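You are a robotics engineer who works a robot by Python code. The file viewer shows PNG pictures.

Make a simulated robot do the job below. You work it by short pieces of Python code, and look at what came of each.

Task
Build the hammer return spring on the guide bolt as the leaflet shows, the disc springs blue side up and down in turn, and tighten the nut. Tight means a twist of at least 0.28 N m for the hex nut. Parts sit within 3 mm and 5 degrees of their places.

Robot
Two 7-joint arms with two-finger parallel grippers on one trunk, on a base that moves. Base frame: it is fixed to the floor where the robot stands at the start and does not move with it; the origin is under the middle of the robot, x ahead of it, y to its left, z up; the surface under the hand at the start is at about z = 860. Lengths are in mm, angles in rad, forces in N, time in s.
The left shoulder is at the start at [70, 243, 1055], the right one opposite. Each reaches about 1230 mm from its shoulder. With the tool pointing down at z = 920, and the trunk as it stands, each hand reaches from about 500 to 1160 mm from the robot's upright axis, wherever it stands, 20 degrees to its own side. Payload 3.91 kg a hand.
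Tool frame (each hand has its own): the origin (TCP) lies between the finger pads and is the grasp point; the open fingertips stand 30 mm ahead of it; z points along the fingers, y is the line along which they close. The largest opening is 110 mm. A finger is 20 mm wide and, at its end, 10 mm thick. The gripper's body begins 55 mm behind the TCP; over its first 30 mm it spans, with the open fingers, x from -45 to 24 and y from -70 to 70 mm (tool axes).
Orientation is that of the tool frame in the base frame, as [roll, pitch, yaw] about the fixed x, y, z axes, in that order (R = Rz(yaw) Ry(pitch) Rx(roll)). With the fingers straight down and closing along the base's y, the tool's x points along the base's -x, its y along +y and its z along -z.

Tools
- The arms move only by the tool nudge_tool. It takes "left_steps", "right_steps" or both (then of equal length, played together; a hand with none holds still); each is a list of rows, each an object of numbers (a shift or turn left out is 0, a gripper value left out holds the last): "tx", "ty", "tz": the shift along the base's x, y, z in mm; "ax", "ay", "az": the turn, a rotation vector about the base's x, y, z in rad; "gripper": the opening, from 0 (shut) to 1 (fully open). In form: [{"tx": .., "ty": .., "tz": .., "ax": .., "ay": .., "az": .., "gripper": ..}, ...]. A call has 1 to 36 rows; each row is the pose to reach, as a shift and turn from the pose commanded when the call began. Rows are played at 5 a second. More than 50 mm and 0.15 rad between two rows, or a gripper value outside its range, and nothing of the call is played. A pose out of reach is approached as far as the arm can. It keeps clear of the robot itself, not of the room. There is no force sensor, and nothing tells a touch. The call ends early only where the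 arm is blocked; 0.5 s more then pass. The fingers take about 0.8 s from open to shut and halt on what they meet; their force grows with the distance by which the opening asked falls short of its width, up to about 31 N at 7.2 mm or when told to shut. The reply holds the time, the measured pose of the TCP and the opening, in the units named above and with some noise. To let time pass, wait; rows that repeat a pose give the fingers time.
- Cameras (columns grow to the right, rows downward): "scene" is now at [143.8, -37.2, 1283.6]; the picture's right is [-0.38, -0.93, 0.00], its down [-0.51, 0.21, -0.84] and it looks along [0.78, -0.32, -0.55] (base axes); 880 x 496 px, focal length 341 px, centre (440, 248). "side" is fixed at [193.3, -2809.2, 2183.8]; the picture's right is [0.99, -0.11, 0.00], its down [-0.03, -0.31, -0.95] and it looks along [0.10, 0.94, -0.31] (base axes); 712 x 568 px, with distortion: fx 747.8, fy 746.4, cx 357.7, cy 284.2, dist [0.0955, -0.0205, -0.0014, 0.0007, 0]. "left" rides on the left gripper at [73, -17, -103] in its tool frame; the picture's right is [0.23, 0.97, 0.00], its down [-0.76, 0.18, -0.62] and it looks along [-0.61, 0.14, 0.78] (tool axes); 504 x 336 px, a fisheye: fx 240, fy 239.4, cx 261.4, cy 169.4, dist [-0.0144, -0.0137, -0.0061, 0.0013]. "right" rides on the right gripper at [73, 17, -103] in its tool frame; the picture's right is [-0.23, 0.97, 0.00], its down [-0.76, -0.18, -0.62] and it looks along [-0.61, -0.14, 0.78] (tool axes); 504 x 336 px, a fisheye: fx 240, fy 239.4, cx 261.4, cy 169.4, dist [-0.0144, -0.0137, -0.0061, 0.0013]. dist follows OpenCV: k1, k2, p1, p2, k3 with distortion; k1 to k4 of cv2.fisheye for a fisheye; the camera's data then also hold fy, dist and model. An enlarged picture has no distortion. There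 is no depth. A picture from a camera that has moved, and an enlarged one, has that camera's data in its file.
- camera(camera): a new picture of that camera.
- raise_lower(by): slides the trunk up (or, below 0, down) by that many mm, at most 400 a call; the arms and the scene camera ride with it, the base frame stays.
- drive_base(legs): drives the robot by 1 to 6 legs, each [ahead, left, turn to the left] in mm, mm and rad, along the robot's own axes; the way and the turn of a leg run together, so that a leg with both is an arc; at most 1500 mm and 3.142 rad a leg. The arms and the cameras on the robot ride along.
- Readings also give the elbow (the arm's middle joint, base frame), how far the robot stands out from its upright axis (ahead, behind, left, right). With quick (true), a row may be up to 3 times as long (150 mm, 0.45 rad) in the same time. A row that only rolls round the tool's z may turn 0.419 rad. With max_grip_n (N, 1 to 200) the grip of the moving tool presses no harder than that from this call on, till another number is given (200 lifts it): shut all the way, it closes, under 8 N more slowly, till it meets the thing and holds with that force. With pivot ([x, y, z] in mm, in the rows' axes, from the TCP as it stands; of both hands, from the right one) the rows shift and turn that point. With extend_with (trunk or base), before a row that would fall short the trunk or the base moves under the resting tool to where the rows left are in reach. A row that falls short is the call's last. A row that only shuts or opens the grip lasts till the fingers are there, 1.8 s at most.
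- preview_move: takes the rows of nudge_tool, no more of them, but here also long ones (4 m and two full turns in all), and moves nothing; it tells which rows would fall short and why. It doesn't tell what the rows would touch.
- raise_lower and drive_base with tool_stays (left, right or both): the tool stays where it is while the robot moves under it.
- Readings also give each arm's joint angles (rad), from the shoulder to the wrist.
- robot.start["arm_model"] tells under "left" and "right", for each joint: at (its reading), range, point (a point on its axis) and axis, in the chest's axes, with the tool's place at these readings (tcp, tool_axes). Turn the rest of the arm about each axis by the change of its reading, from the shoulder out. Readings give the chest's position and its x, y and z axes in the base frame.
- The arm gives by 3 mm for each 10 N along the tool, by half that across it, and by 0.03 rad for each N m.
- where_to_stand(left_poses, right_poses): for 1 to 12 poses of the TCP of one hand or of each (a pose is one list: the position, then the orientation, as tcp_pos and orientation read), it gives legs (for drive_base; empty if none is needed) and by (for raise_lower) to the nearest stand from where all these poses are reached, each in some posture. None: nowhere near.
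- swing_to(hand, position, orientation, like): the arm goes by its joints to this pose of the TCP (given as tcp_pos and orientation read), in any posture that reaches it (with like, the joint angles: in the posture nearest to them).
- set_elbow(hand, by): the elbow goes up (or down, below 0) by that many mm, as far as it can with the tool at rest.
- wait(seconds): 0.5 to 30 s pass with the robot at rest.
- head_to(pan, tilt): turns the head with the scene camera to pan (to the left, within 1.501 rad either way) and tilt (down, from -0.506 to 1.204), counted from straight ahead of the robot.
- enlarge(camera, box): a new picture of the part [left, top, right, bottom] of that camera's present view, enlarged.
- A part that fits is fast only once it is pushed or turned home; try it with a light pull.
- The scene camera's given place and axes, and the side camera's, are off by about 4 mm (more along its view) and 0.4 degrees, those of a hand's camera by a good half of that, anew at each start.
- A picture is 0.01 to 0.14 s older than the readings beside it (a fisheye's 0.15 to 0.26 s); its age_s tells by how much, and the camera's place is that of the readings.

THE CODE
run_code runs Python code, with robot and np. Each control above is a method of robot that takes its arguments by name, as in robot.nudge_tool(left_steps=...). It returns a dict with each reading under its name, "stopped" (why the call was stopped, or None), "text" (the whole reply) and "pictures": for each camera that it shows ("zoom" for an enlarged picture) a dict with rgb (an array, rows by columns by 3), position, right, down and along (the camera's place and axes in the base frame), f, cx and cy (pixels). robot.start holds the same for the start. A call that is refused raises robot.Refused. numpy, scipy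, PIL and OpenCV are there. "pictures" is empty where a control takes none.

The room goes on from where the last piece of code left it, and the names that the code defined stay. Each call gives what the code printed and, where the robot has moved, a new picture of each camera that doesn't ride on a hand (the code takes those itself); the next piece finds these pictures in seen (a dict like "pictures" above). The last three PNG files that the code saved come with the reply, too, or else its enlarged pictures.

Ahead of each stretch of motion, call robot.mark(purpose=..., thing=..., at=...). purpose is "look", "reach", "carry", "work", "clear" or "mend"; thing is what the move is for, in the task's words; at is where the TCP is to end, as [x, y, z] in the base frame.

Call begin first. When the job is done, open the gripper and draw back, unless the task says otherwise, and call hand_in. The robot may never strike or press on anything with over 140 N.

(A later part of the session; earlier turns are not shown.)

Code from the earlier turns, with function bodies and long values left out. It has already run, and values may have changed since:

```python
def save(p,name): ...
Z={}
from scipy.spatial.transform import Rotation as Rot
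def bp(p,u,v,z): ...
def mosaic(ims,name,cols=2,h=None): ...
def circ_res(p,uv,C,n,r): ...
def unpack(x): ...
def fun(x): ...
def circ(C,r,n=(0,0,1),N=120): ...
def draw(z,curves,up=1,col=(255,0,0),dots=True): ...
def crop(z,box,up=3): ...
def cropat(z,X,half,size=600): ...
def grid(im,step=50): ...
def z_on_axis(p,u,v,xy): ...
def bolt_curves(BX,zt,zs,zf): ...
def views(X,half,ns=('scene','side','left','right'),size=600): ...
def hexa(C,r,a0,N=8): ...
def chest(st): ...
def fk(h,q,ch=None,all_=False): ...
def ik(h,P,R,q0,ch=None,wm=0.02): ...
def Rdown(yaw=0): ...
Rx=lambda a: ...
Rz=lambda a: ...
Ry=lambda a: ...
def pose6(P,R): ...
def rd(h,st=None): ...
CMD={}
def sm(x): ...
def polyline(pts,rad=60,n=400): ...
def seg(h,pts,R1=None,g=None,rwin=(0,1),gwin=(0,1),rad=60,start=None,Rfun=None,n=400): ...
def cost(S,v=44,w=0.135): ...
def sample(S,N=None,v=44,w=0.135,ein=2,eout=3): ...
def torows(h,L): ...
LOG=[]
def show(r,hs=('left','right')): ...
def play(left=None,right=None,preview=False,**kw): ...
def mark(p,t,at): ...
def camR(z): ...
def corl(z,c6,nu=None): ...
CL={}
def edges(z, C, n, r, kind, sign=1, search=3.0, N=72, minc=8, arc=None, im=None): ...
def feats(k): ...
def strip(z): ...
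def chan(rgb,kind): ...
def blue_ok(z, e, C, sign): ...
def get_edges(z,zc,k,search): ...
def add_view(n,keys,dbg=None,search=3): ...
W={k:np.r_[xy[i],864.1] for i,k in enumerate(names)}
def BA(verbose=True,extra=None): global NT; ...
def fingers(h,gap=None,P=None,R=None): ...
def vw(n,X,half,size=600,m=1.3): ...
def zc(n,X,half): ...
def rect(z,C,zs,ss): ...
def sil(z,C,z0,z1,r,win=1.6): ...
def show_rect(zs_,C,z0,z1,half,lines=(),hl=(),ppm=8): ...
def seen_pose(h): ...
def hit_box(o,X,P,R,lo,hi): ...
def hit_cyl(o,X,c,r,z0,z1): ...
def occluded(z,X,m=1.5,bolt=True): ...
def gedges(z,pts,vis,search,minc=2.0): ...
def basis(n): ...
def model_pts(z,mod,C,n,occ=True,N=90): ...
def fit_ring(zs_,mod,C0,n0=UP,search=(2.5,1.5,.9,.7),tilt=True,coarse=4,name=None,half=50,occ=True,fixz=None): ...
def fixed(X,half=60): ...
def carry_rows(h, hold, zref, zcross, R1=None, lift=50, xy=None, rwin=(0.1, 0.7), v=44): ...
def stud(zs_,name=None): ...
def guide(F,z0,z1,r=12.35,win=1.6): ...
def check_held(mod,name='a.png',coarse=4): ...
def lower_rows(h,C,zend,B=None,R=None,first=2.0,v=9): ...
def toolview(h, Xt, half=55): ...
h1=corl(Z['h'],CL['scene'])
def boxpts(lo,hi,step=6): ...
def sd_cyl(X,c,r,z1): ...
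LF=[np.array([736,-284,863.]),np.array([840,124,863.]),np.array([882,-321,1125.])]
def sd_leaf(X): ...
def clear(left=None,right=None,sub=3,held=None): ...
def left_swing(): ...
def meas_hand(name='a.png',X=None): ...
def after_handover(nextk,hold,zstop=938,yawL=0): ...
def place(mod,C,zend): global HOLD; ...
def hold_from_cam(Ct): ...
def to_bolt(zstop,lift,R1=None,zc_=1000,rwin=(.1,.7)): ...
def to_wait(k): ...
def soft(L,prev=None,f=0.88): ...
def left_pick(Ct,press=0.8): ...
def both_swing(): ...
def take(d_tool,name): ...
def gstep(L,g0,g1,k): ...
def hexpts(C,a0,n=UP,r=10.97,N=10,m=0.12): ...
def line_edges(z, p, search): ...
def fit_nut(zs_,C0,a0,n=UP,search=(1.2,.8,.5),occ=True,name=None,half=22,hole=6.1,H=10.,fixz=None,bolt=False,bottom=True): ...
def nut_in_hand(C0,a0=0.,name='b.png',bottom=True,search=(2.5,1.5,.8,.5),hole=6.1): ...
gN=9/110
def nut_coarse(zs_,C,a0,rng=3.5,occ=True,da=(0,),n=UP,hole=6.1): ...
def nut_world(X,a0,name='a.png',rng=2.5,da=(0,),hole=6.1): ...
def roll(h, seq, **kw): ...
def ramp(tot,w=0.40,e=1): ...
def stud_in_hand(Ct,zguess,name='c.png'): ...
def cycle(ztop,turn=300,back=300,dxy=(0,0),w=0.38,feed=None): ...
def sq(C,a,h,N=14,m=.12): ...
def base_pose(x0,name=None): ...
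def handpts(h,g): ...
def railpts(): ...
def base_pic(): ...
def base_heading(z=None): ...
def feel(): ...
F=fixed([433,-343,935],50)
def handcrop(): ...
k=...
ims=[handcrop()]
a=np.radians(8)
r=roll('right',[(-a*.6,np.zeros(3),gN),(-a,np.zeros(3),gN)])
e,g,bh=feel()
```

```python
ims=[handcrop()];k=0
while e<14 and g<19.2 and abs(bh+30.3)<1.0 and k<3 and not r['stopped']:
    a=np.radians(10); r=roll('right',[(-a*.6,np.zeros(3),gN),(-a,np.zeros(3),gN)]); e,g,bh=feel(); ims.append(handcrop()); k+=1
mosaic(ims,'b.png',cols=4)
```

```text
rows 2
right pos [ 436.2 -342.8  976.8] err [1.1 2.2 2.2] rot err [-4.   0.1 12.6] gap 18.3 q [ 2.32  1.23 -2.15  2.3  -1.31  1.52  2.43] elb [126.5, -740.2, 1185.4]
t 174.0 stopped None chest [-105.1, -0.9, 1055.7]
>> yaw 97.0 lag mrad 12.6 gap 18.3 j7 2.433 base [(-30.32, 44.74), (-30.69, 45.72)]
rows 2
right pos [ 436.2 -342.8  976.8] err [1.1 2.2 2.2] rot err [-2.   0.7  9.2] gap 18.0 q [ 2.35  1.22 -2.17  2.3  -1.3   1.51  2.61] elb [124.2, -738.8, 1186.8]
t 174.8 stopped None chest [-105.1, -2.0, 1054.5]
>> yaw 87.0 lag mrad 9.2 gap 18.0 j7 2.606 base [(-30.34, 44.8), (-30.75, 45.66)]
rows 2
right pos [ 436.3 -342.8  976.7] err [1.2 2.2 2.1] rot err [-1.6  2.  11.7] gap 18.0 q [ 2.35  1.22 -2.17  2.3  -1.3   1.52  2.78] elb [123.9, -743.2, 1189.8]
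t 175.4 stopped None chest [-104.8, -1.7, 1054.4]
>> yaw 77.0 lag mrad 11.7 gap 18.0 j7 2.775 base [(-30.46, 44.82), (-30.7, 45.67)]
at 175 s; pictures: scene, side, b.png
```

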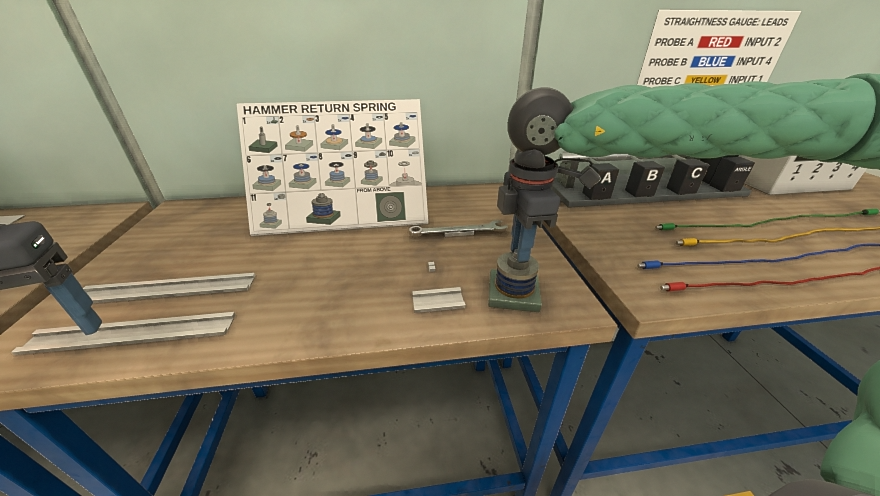

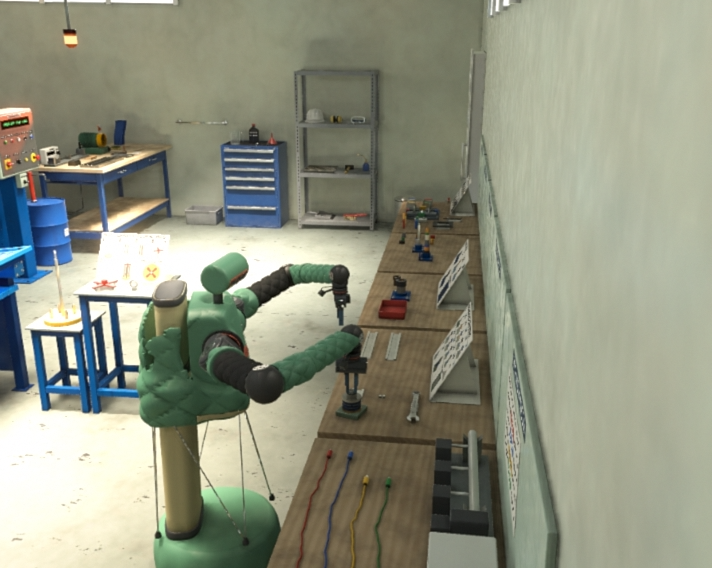

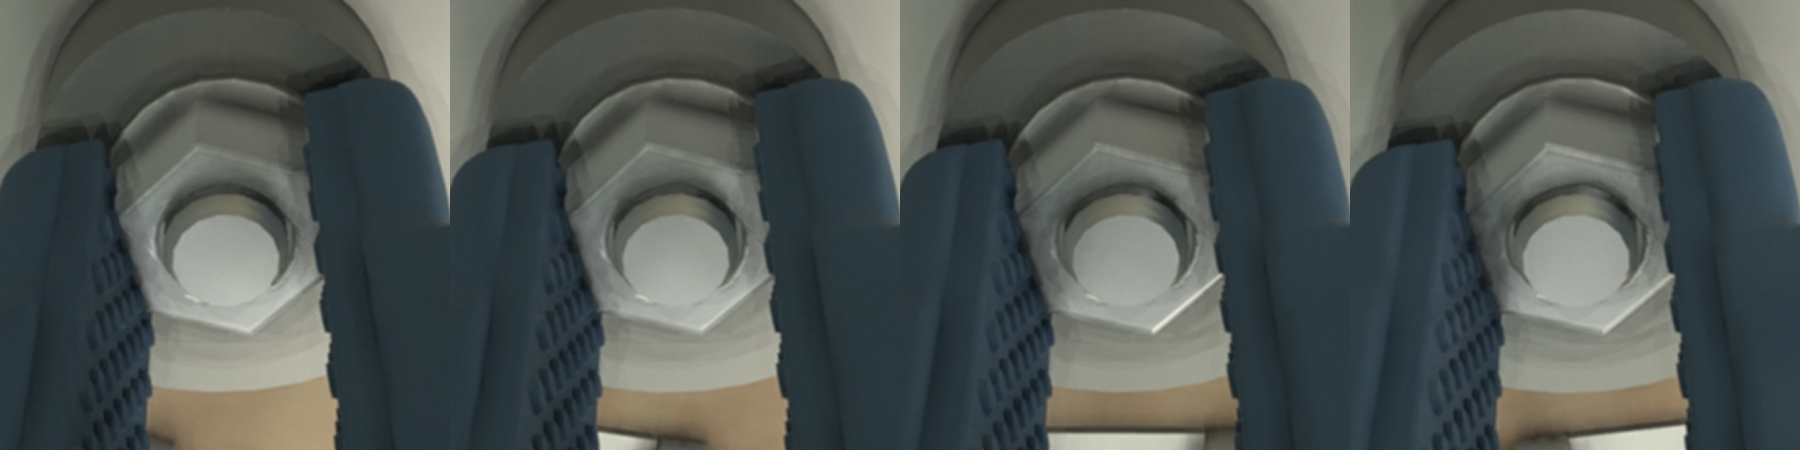

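```python
F=fixed([433,-343,925],60)
C,n=fit_ring(F,[(19,0,'near'),(36,-14,'near'),(36,-22,'near')],[433.3,-342.4,944.4],coarse=0,search=(1,.6),name='a.png')
Cb,nb=fit_ring(F,[(36,0,'near'),(36,-5.8,'near')],[433.2,-343.2,886.5],coarse=0,search=(1,.6),tilt=False)
Cn,an=nut_world(np.array([433,-342.9,954.9]),np.radians(79.5),rng=0.5,hole=0,name='b.png')
for t,c,r_ in LOG[-20:]:
    P,R=rd('right',r_); print(t,round(Rot.from_matrix(R@c['right'][1].T).as_rotvec()[2]*1000,1),end=' | ')
```

```text
fit [ 433.19 -342.3   944.3 ] axis [0.001 0.002 1.   ] pts 216 med 0.27
fit [ 432.96 -342.76  886.57] axis [0. 0. 1.] pts 169 med 0.63
nut [ 433.47 -342.9   955.49] corner az 25.9 pts 64 med 0.68
off [ 0.47  0.   -3.06] held-cmd [ -1.64   2.09 -19.11]
144.7 -2.2 | 152.3 -4.2 | 159.0 -5.2 | 164.0 -2.1 | 164.7 -1.3 | 165.4 -1.5 | 166.1 -0.7 | 166.8 0.1 | 167.6 3.9 | 168.3 0.5 | 169.1 -3.0 | 169.8 1.5 | 170.6 1.1 | 171.3 0.9 | 172.0 0.7 | 172.7 8.5 | 173.4 7.1 | 174.0 12.6 | 174.8 9.2 | 175.4 11.7 |
at 175 s; pictures: a.png, b.png
```

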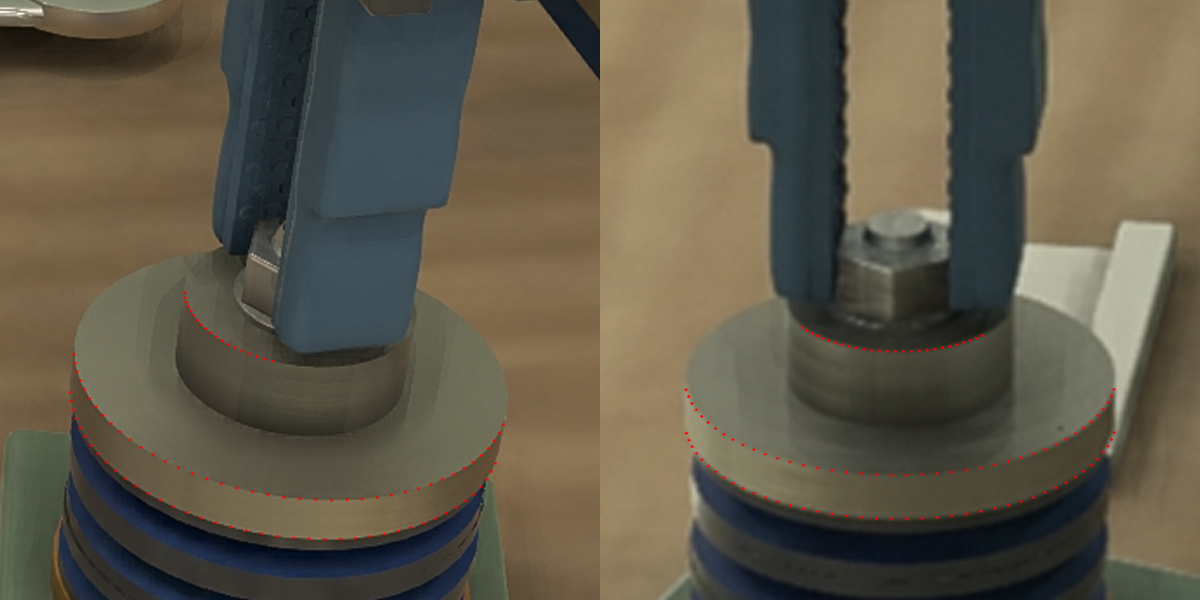

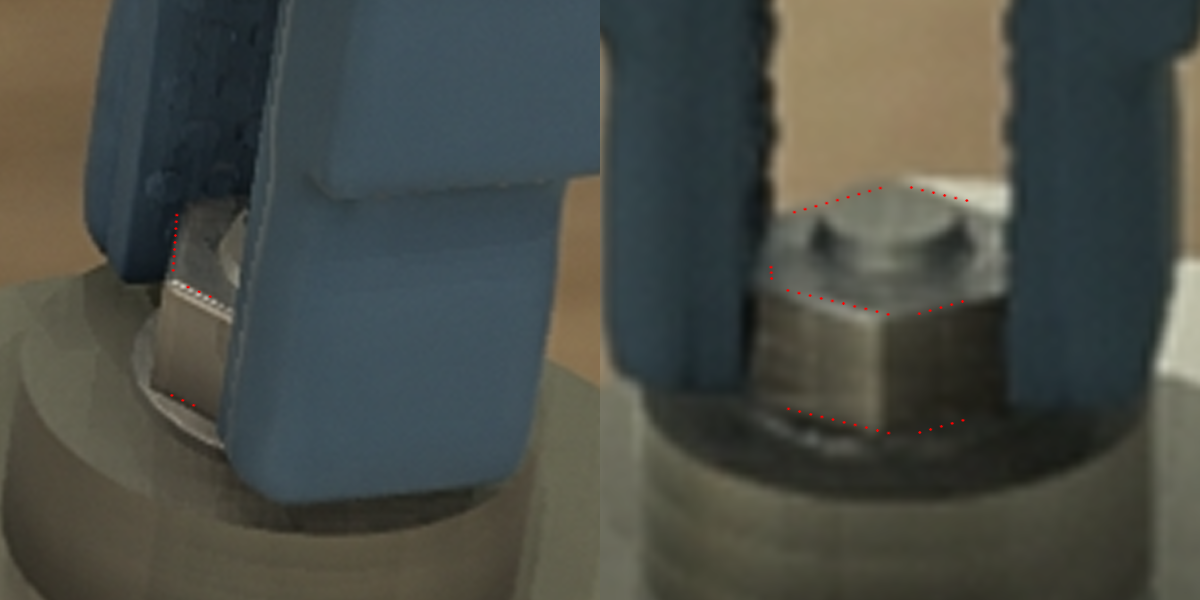

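```python
r=cycle(955.4+0.3,turn=20,back=122,w=0.2,feed=0.0)
e,g,bh=feel(); ims=[handcrop()];k=0
while e<16 and g<19.0 and abs(bh+30.3)<1.0 and k<3 and not r['stopped']:
    a=np.radians(15); r=roll('right',[(-a*.6,np.zeros(3),gN),(-a,np.zeros(3),gN)]); e,g,bh=feel(); ims.append(handcrop()); k+=1
mosaic(ims,'b.png',cols=4)
```

```text
rows 12
right pos [ 436.4 -342.7  976.7] err [1.3 2.3 2.1] rot err [-1.6 -1.  20.5] gap 18.0 q [ 2.28  1.24 -2.09  2.3  -1.32  1.54  1.  ] elb [127.5, -741.3, 1173.8]
t 179.2 stopped None chest [-104.5, 0.0, 1053.4]
>> yaw 179.0 lag mrad 20.5 gap 18.0 j7 0.998 base [(-30.38, 44.83), (-30.88, 45.69)]
at 179 s; pictures: scene, side, b.png
```

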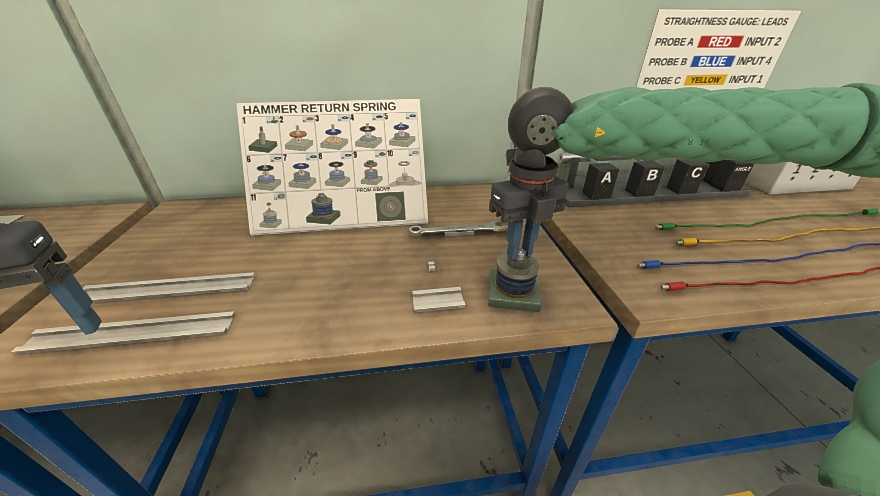

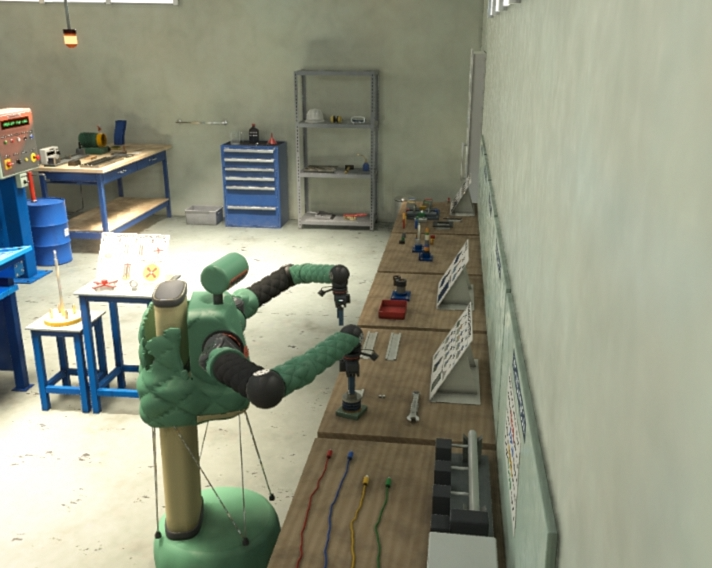

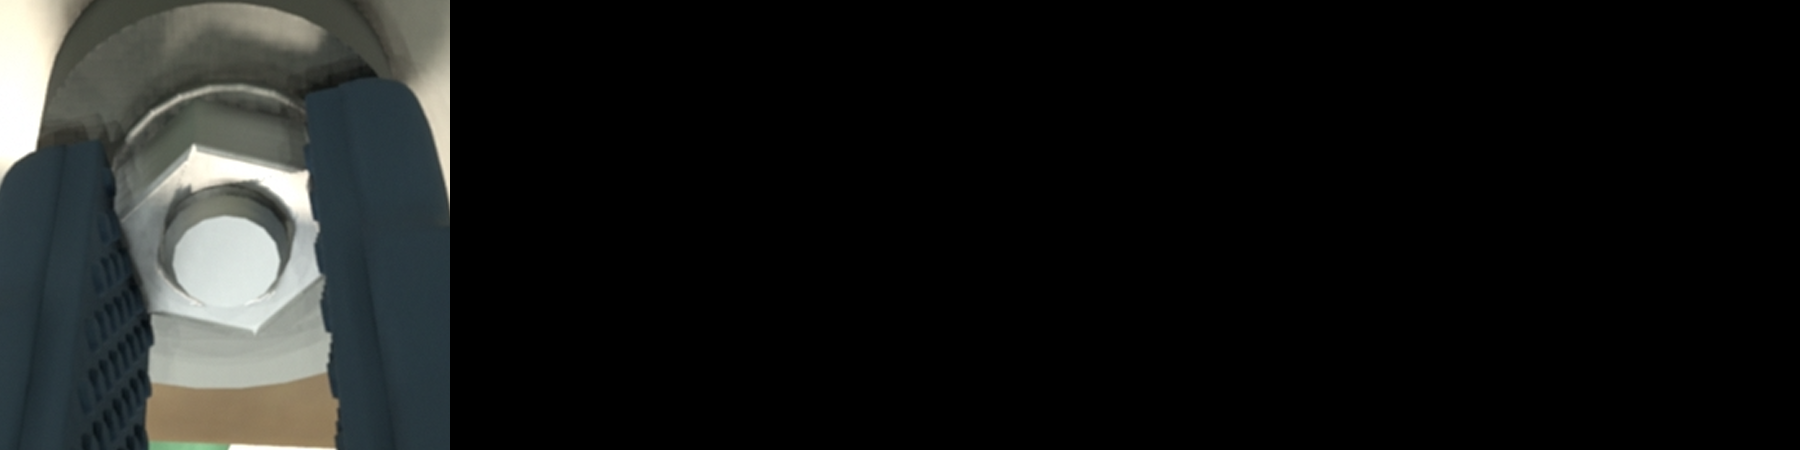

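```python
P,R=CMD['right']; tg=P+[0,-70,110]
mark('clear','hex nut',tg)
r=play(right=[(P,R,50/110)])
L=gstep(sample(seg('right',[P+[0,0,70],tg],rad=40)),50/110,1.0,2)
r=play(right=L)
F=fixed([433,-343,915],65)
C,n=fit_ring(F,[(19,0,'near'),(36,-14,'near'),(36,-22,'near')],[433.3,-342.4,944.3],coarse=0,search=(1,.6))
Cb,nb=fit_ring(F,[(36,0,'near'),(36,-5.8,'near')],[433.0,-342.8,886.5],coarse=0,search=(1,.6),tilt=False)
Cw,nw=fit_ring(F,[(12,0,'near')],[432.6,-342.9,945.8],coarse=0,tilt=False,search=(1,.6))
b=stud(F); Cn,an=nut_world(np.array([433,-342.9,955.2]),np.radians(183),rng=0.5,hole=0,name='b.png',da=np.radians([-3,0,3]))
print(base_heading())
mosaic([cropat({k:v for k,v in z.items() if k!='_f'},[433,-343,912],62,850) for z in F],'a.png')
sc0=corl(robot.start['pictures']['scene'],CL['scene'])
zz=corl(robot.enlarge(camera='scene',box=[0,150,560,365])['pictures']['zoom'],CL['scene'])
old=[bp(corl(Z['a'],CL['scene']),u,v,z_) for u,v,z_ in((225,177,880),(490,160,878),(229,398,867),(402,452,867),(285,312,867))]+[bp(h1,u,v,867) for u,v in((745,276),(826,100))]+[LF[0],LF[1]]
save({'rgb':draw(zz,[circ(p,4,N=24) for p in old],up=2)},'c.png')
```

```text
rows 1
right pos [ 435.1 -343.3  976.6] err [-0.   1.7  2. ] rot err [-1.6 -2.  -2.5] gap 50.4 q [ 2.28  1.24 -2.09  2.3  -1.31  1.54  1.02] elb [127.5, -741.3, 1173.8]
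t 180.3 stopped None chest [-104.4, 0.1, 1053.4]
rows 6
right pos [ 435.9 -414.3 1088. ] err [0.8 0.7 3.4] rot err [ 2.6 -2.  -1.5] gap 110.4 q [ 2.41  1.32 -2.01  2.18 -1.2   1.76  0.87] elb [78.3, -759.2, 1171.9]
t 181.9 stopped None chest [-104.5, -1.7, 1055.8]
fit [ 433.21 -342.27  944.22] axis [0.001 0.002 1.   ] pts 251 med 0.18
fit [ 432.98 -342.71  886.52] axis [0. 0. 1.] pts 169 med 0.65
fit [ 432.5  -342.8   945.52] axis [-0.  0.  1.] pts 87 med 0.55
fit [ 432.76 -342.42  958.52] axis [0. 0. 1.] pts 180 med 0.57
nut [ 432.7  -342.38  955.03] corner az 2.4 pts 170 med 0.73
off [-0.3   0.52 -3.52] held-cmd [  -2.41   72.61 -129.57]
[(np.float64(-30.53), np.float64(44.87)), (np.float64(-31.22), np.float64(45.68))]
at 182 s; pictures: scene, side, b.png, a.png, c.png
```

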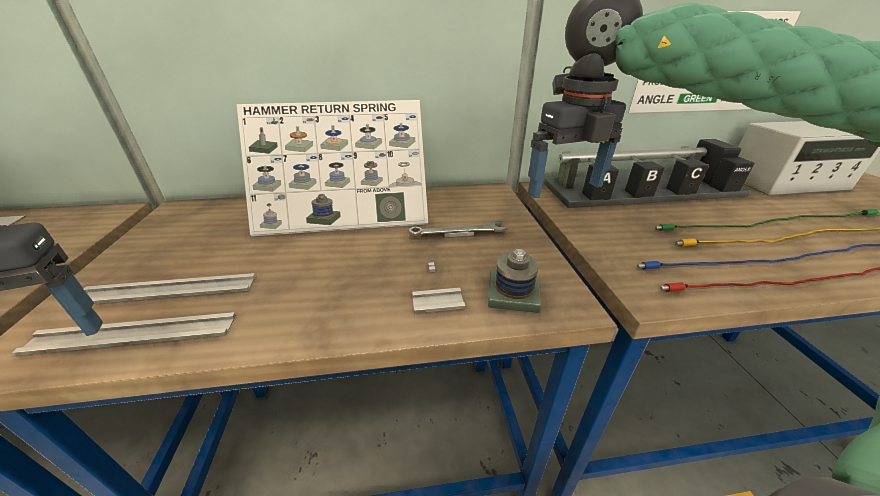

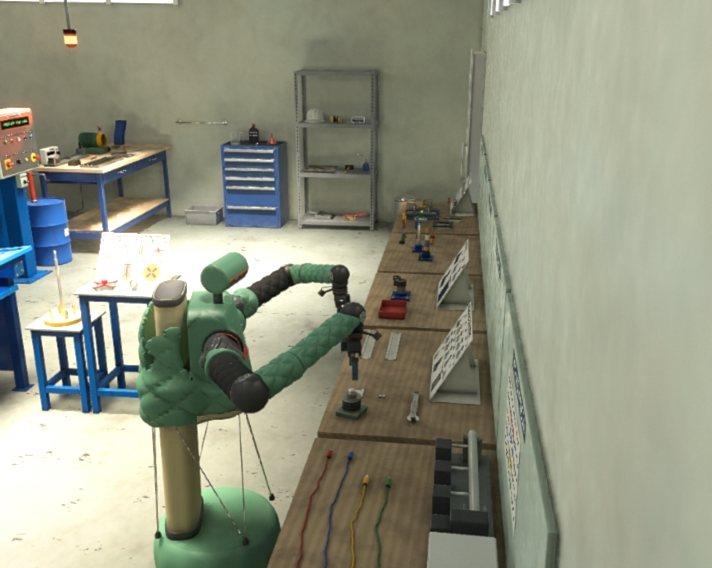

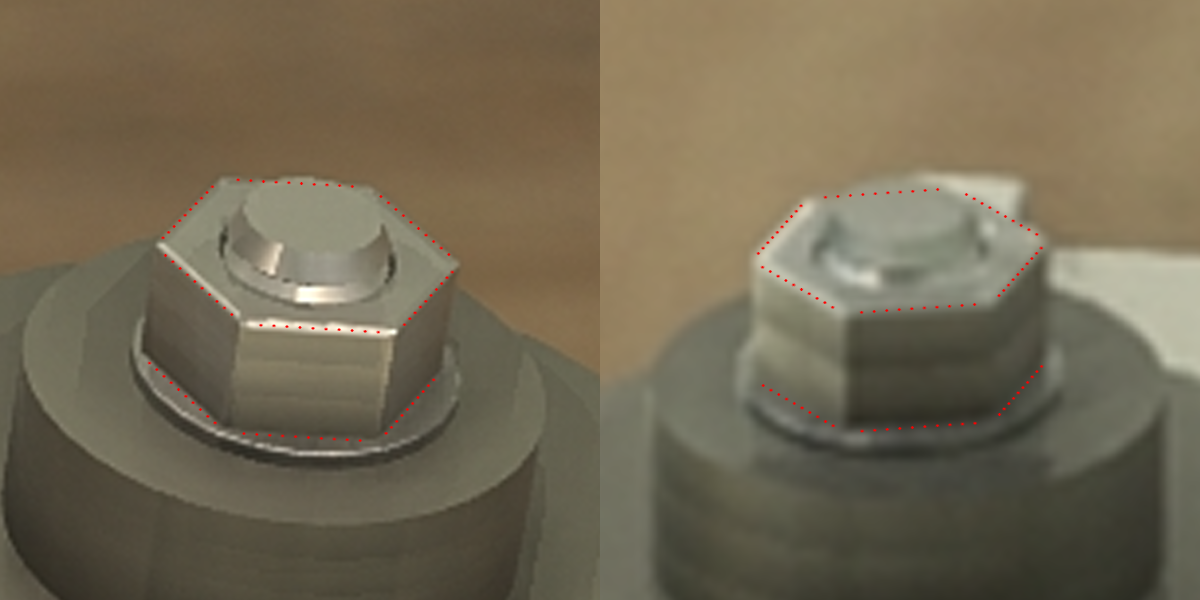

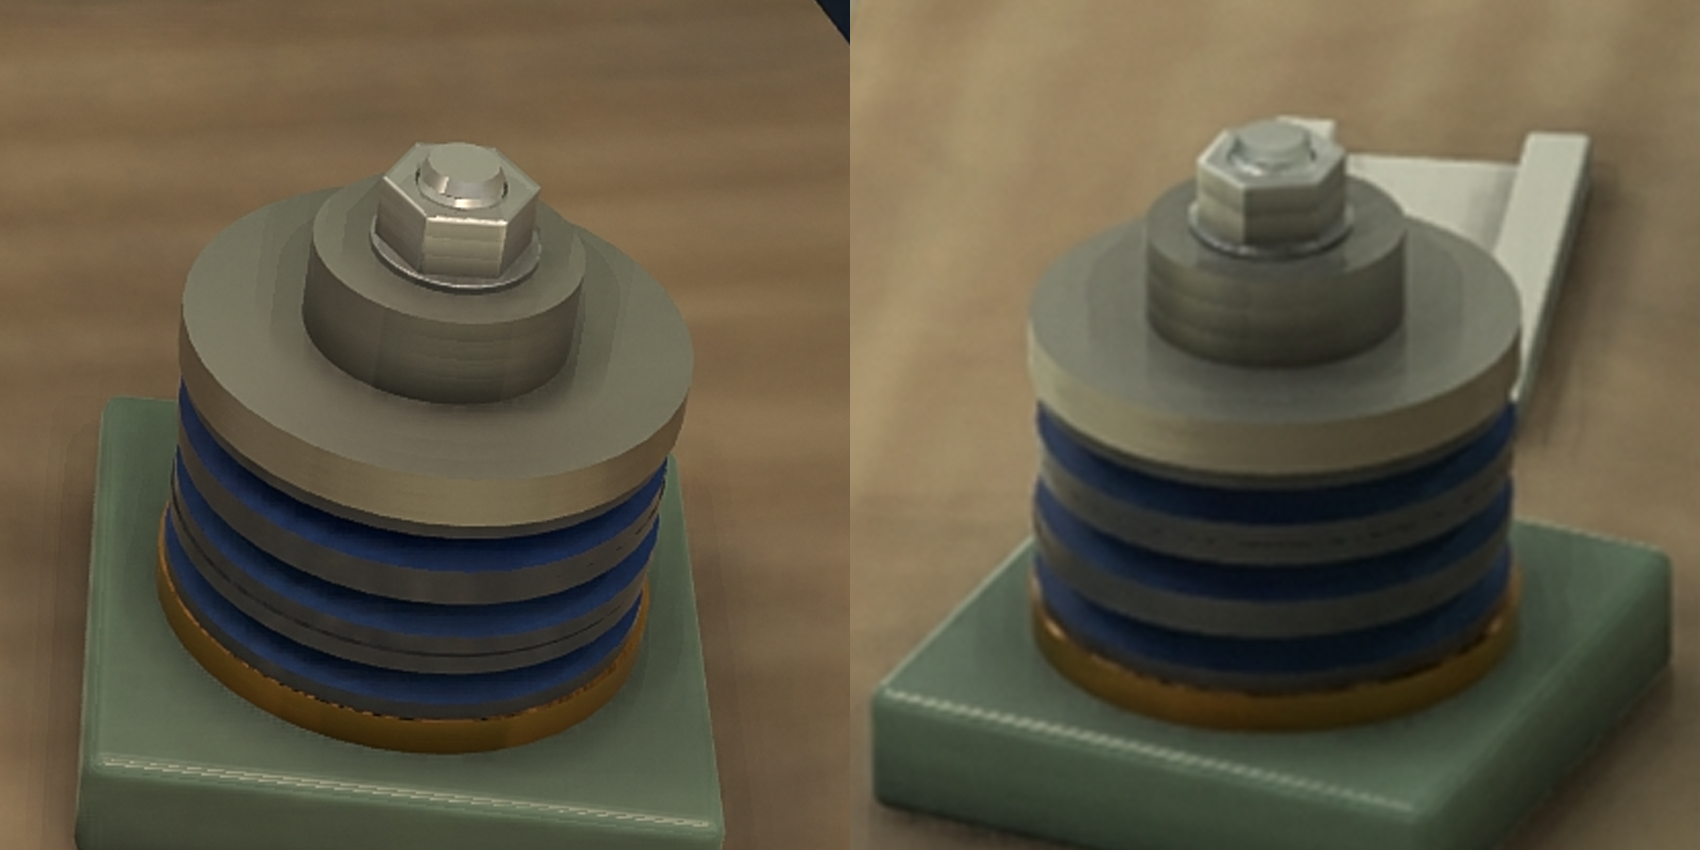

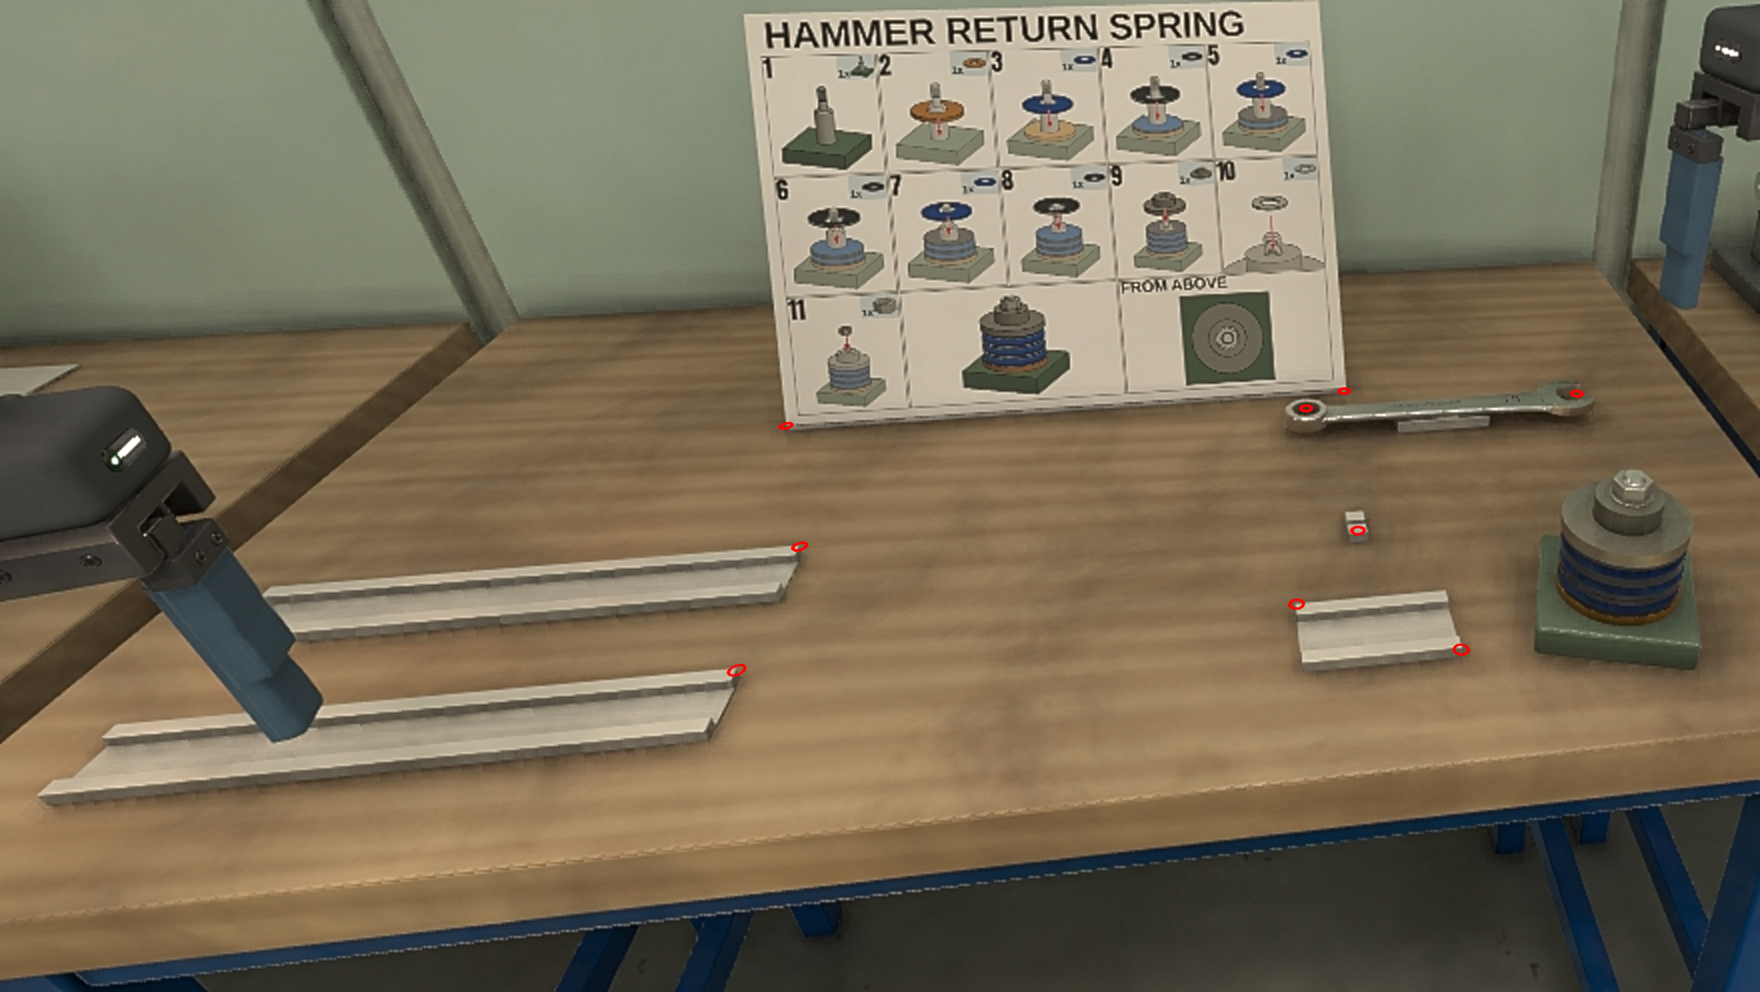

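```python
from PIL import Image
r = robot.camera(camera="scene")
p = r["pictures"]["scene"]
Image.fromarray(np.asarray(p["rgb"]).astype(np.uint8)).save("final_scene.png")
print(r["text"][:1500])
```

```text
taken
at 182 s; pictures: final_scene.png
```

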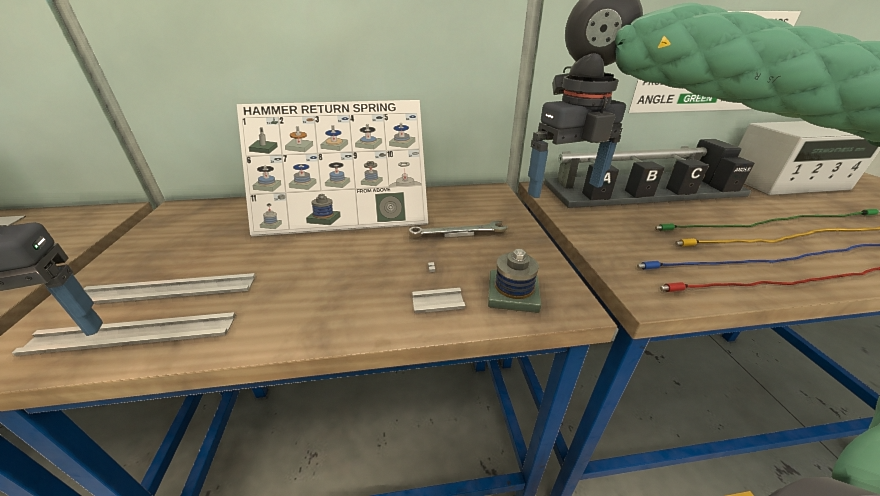

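Request:
hand_in()

```text
Handed in.
```

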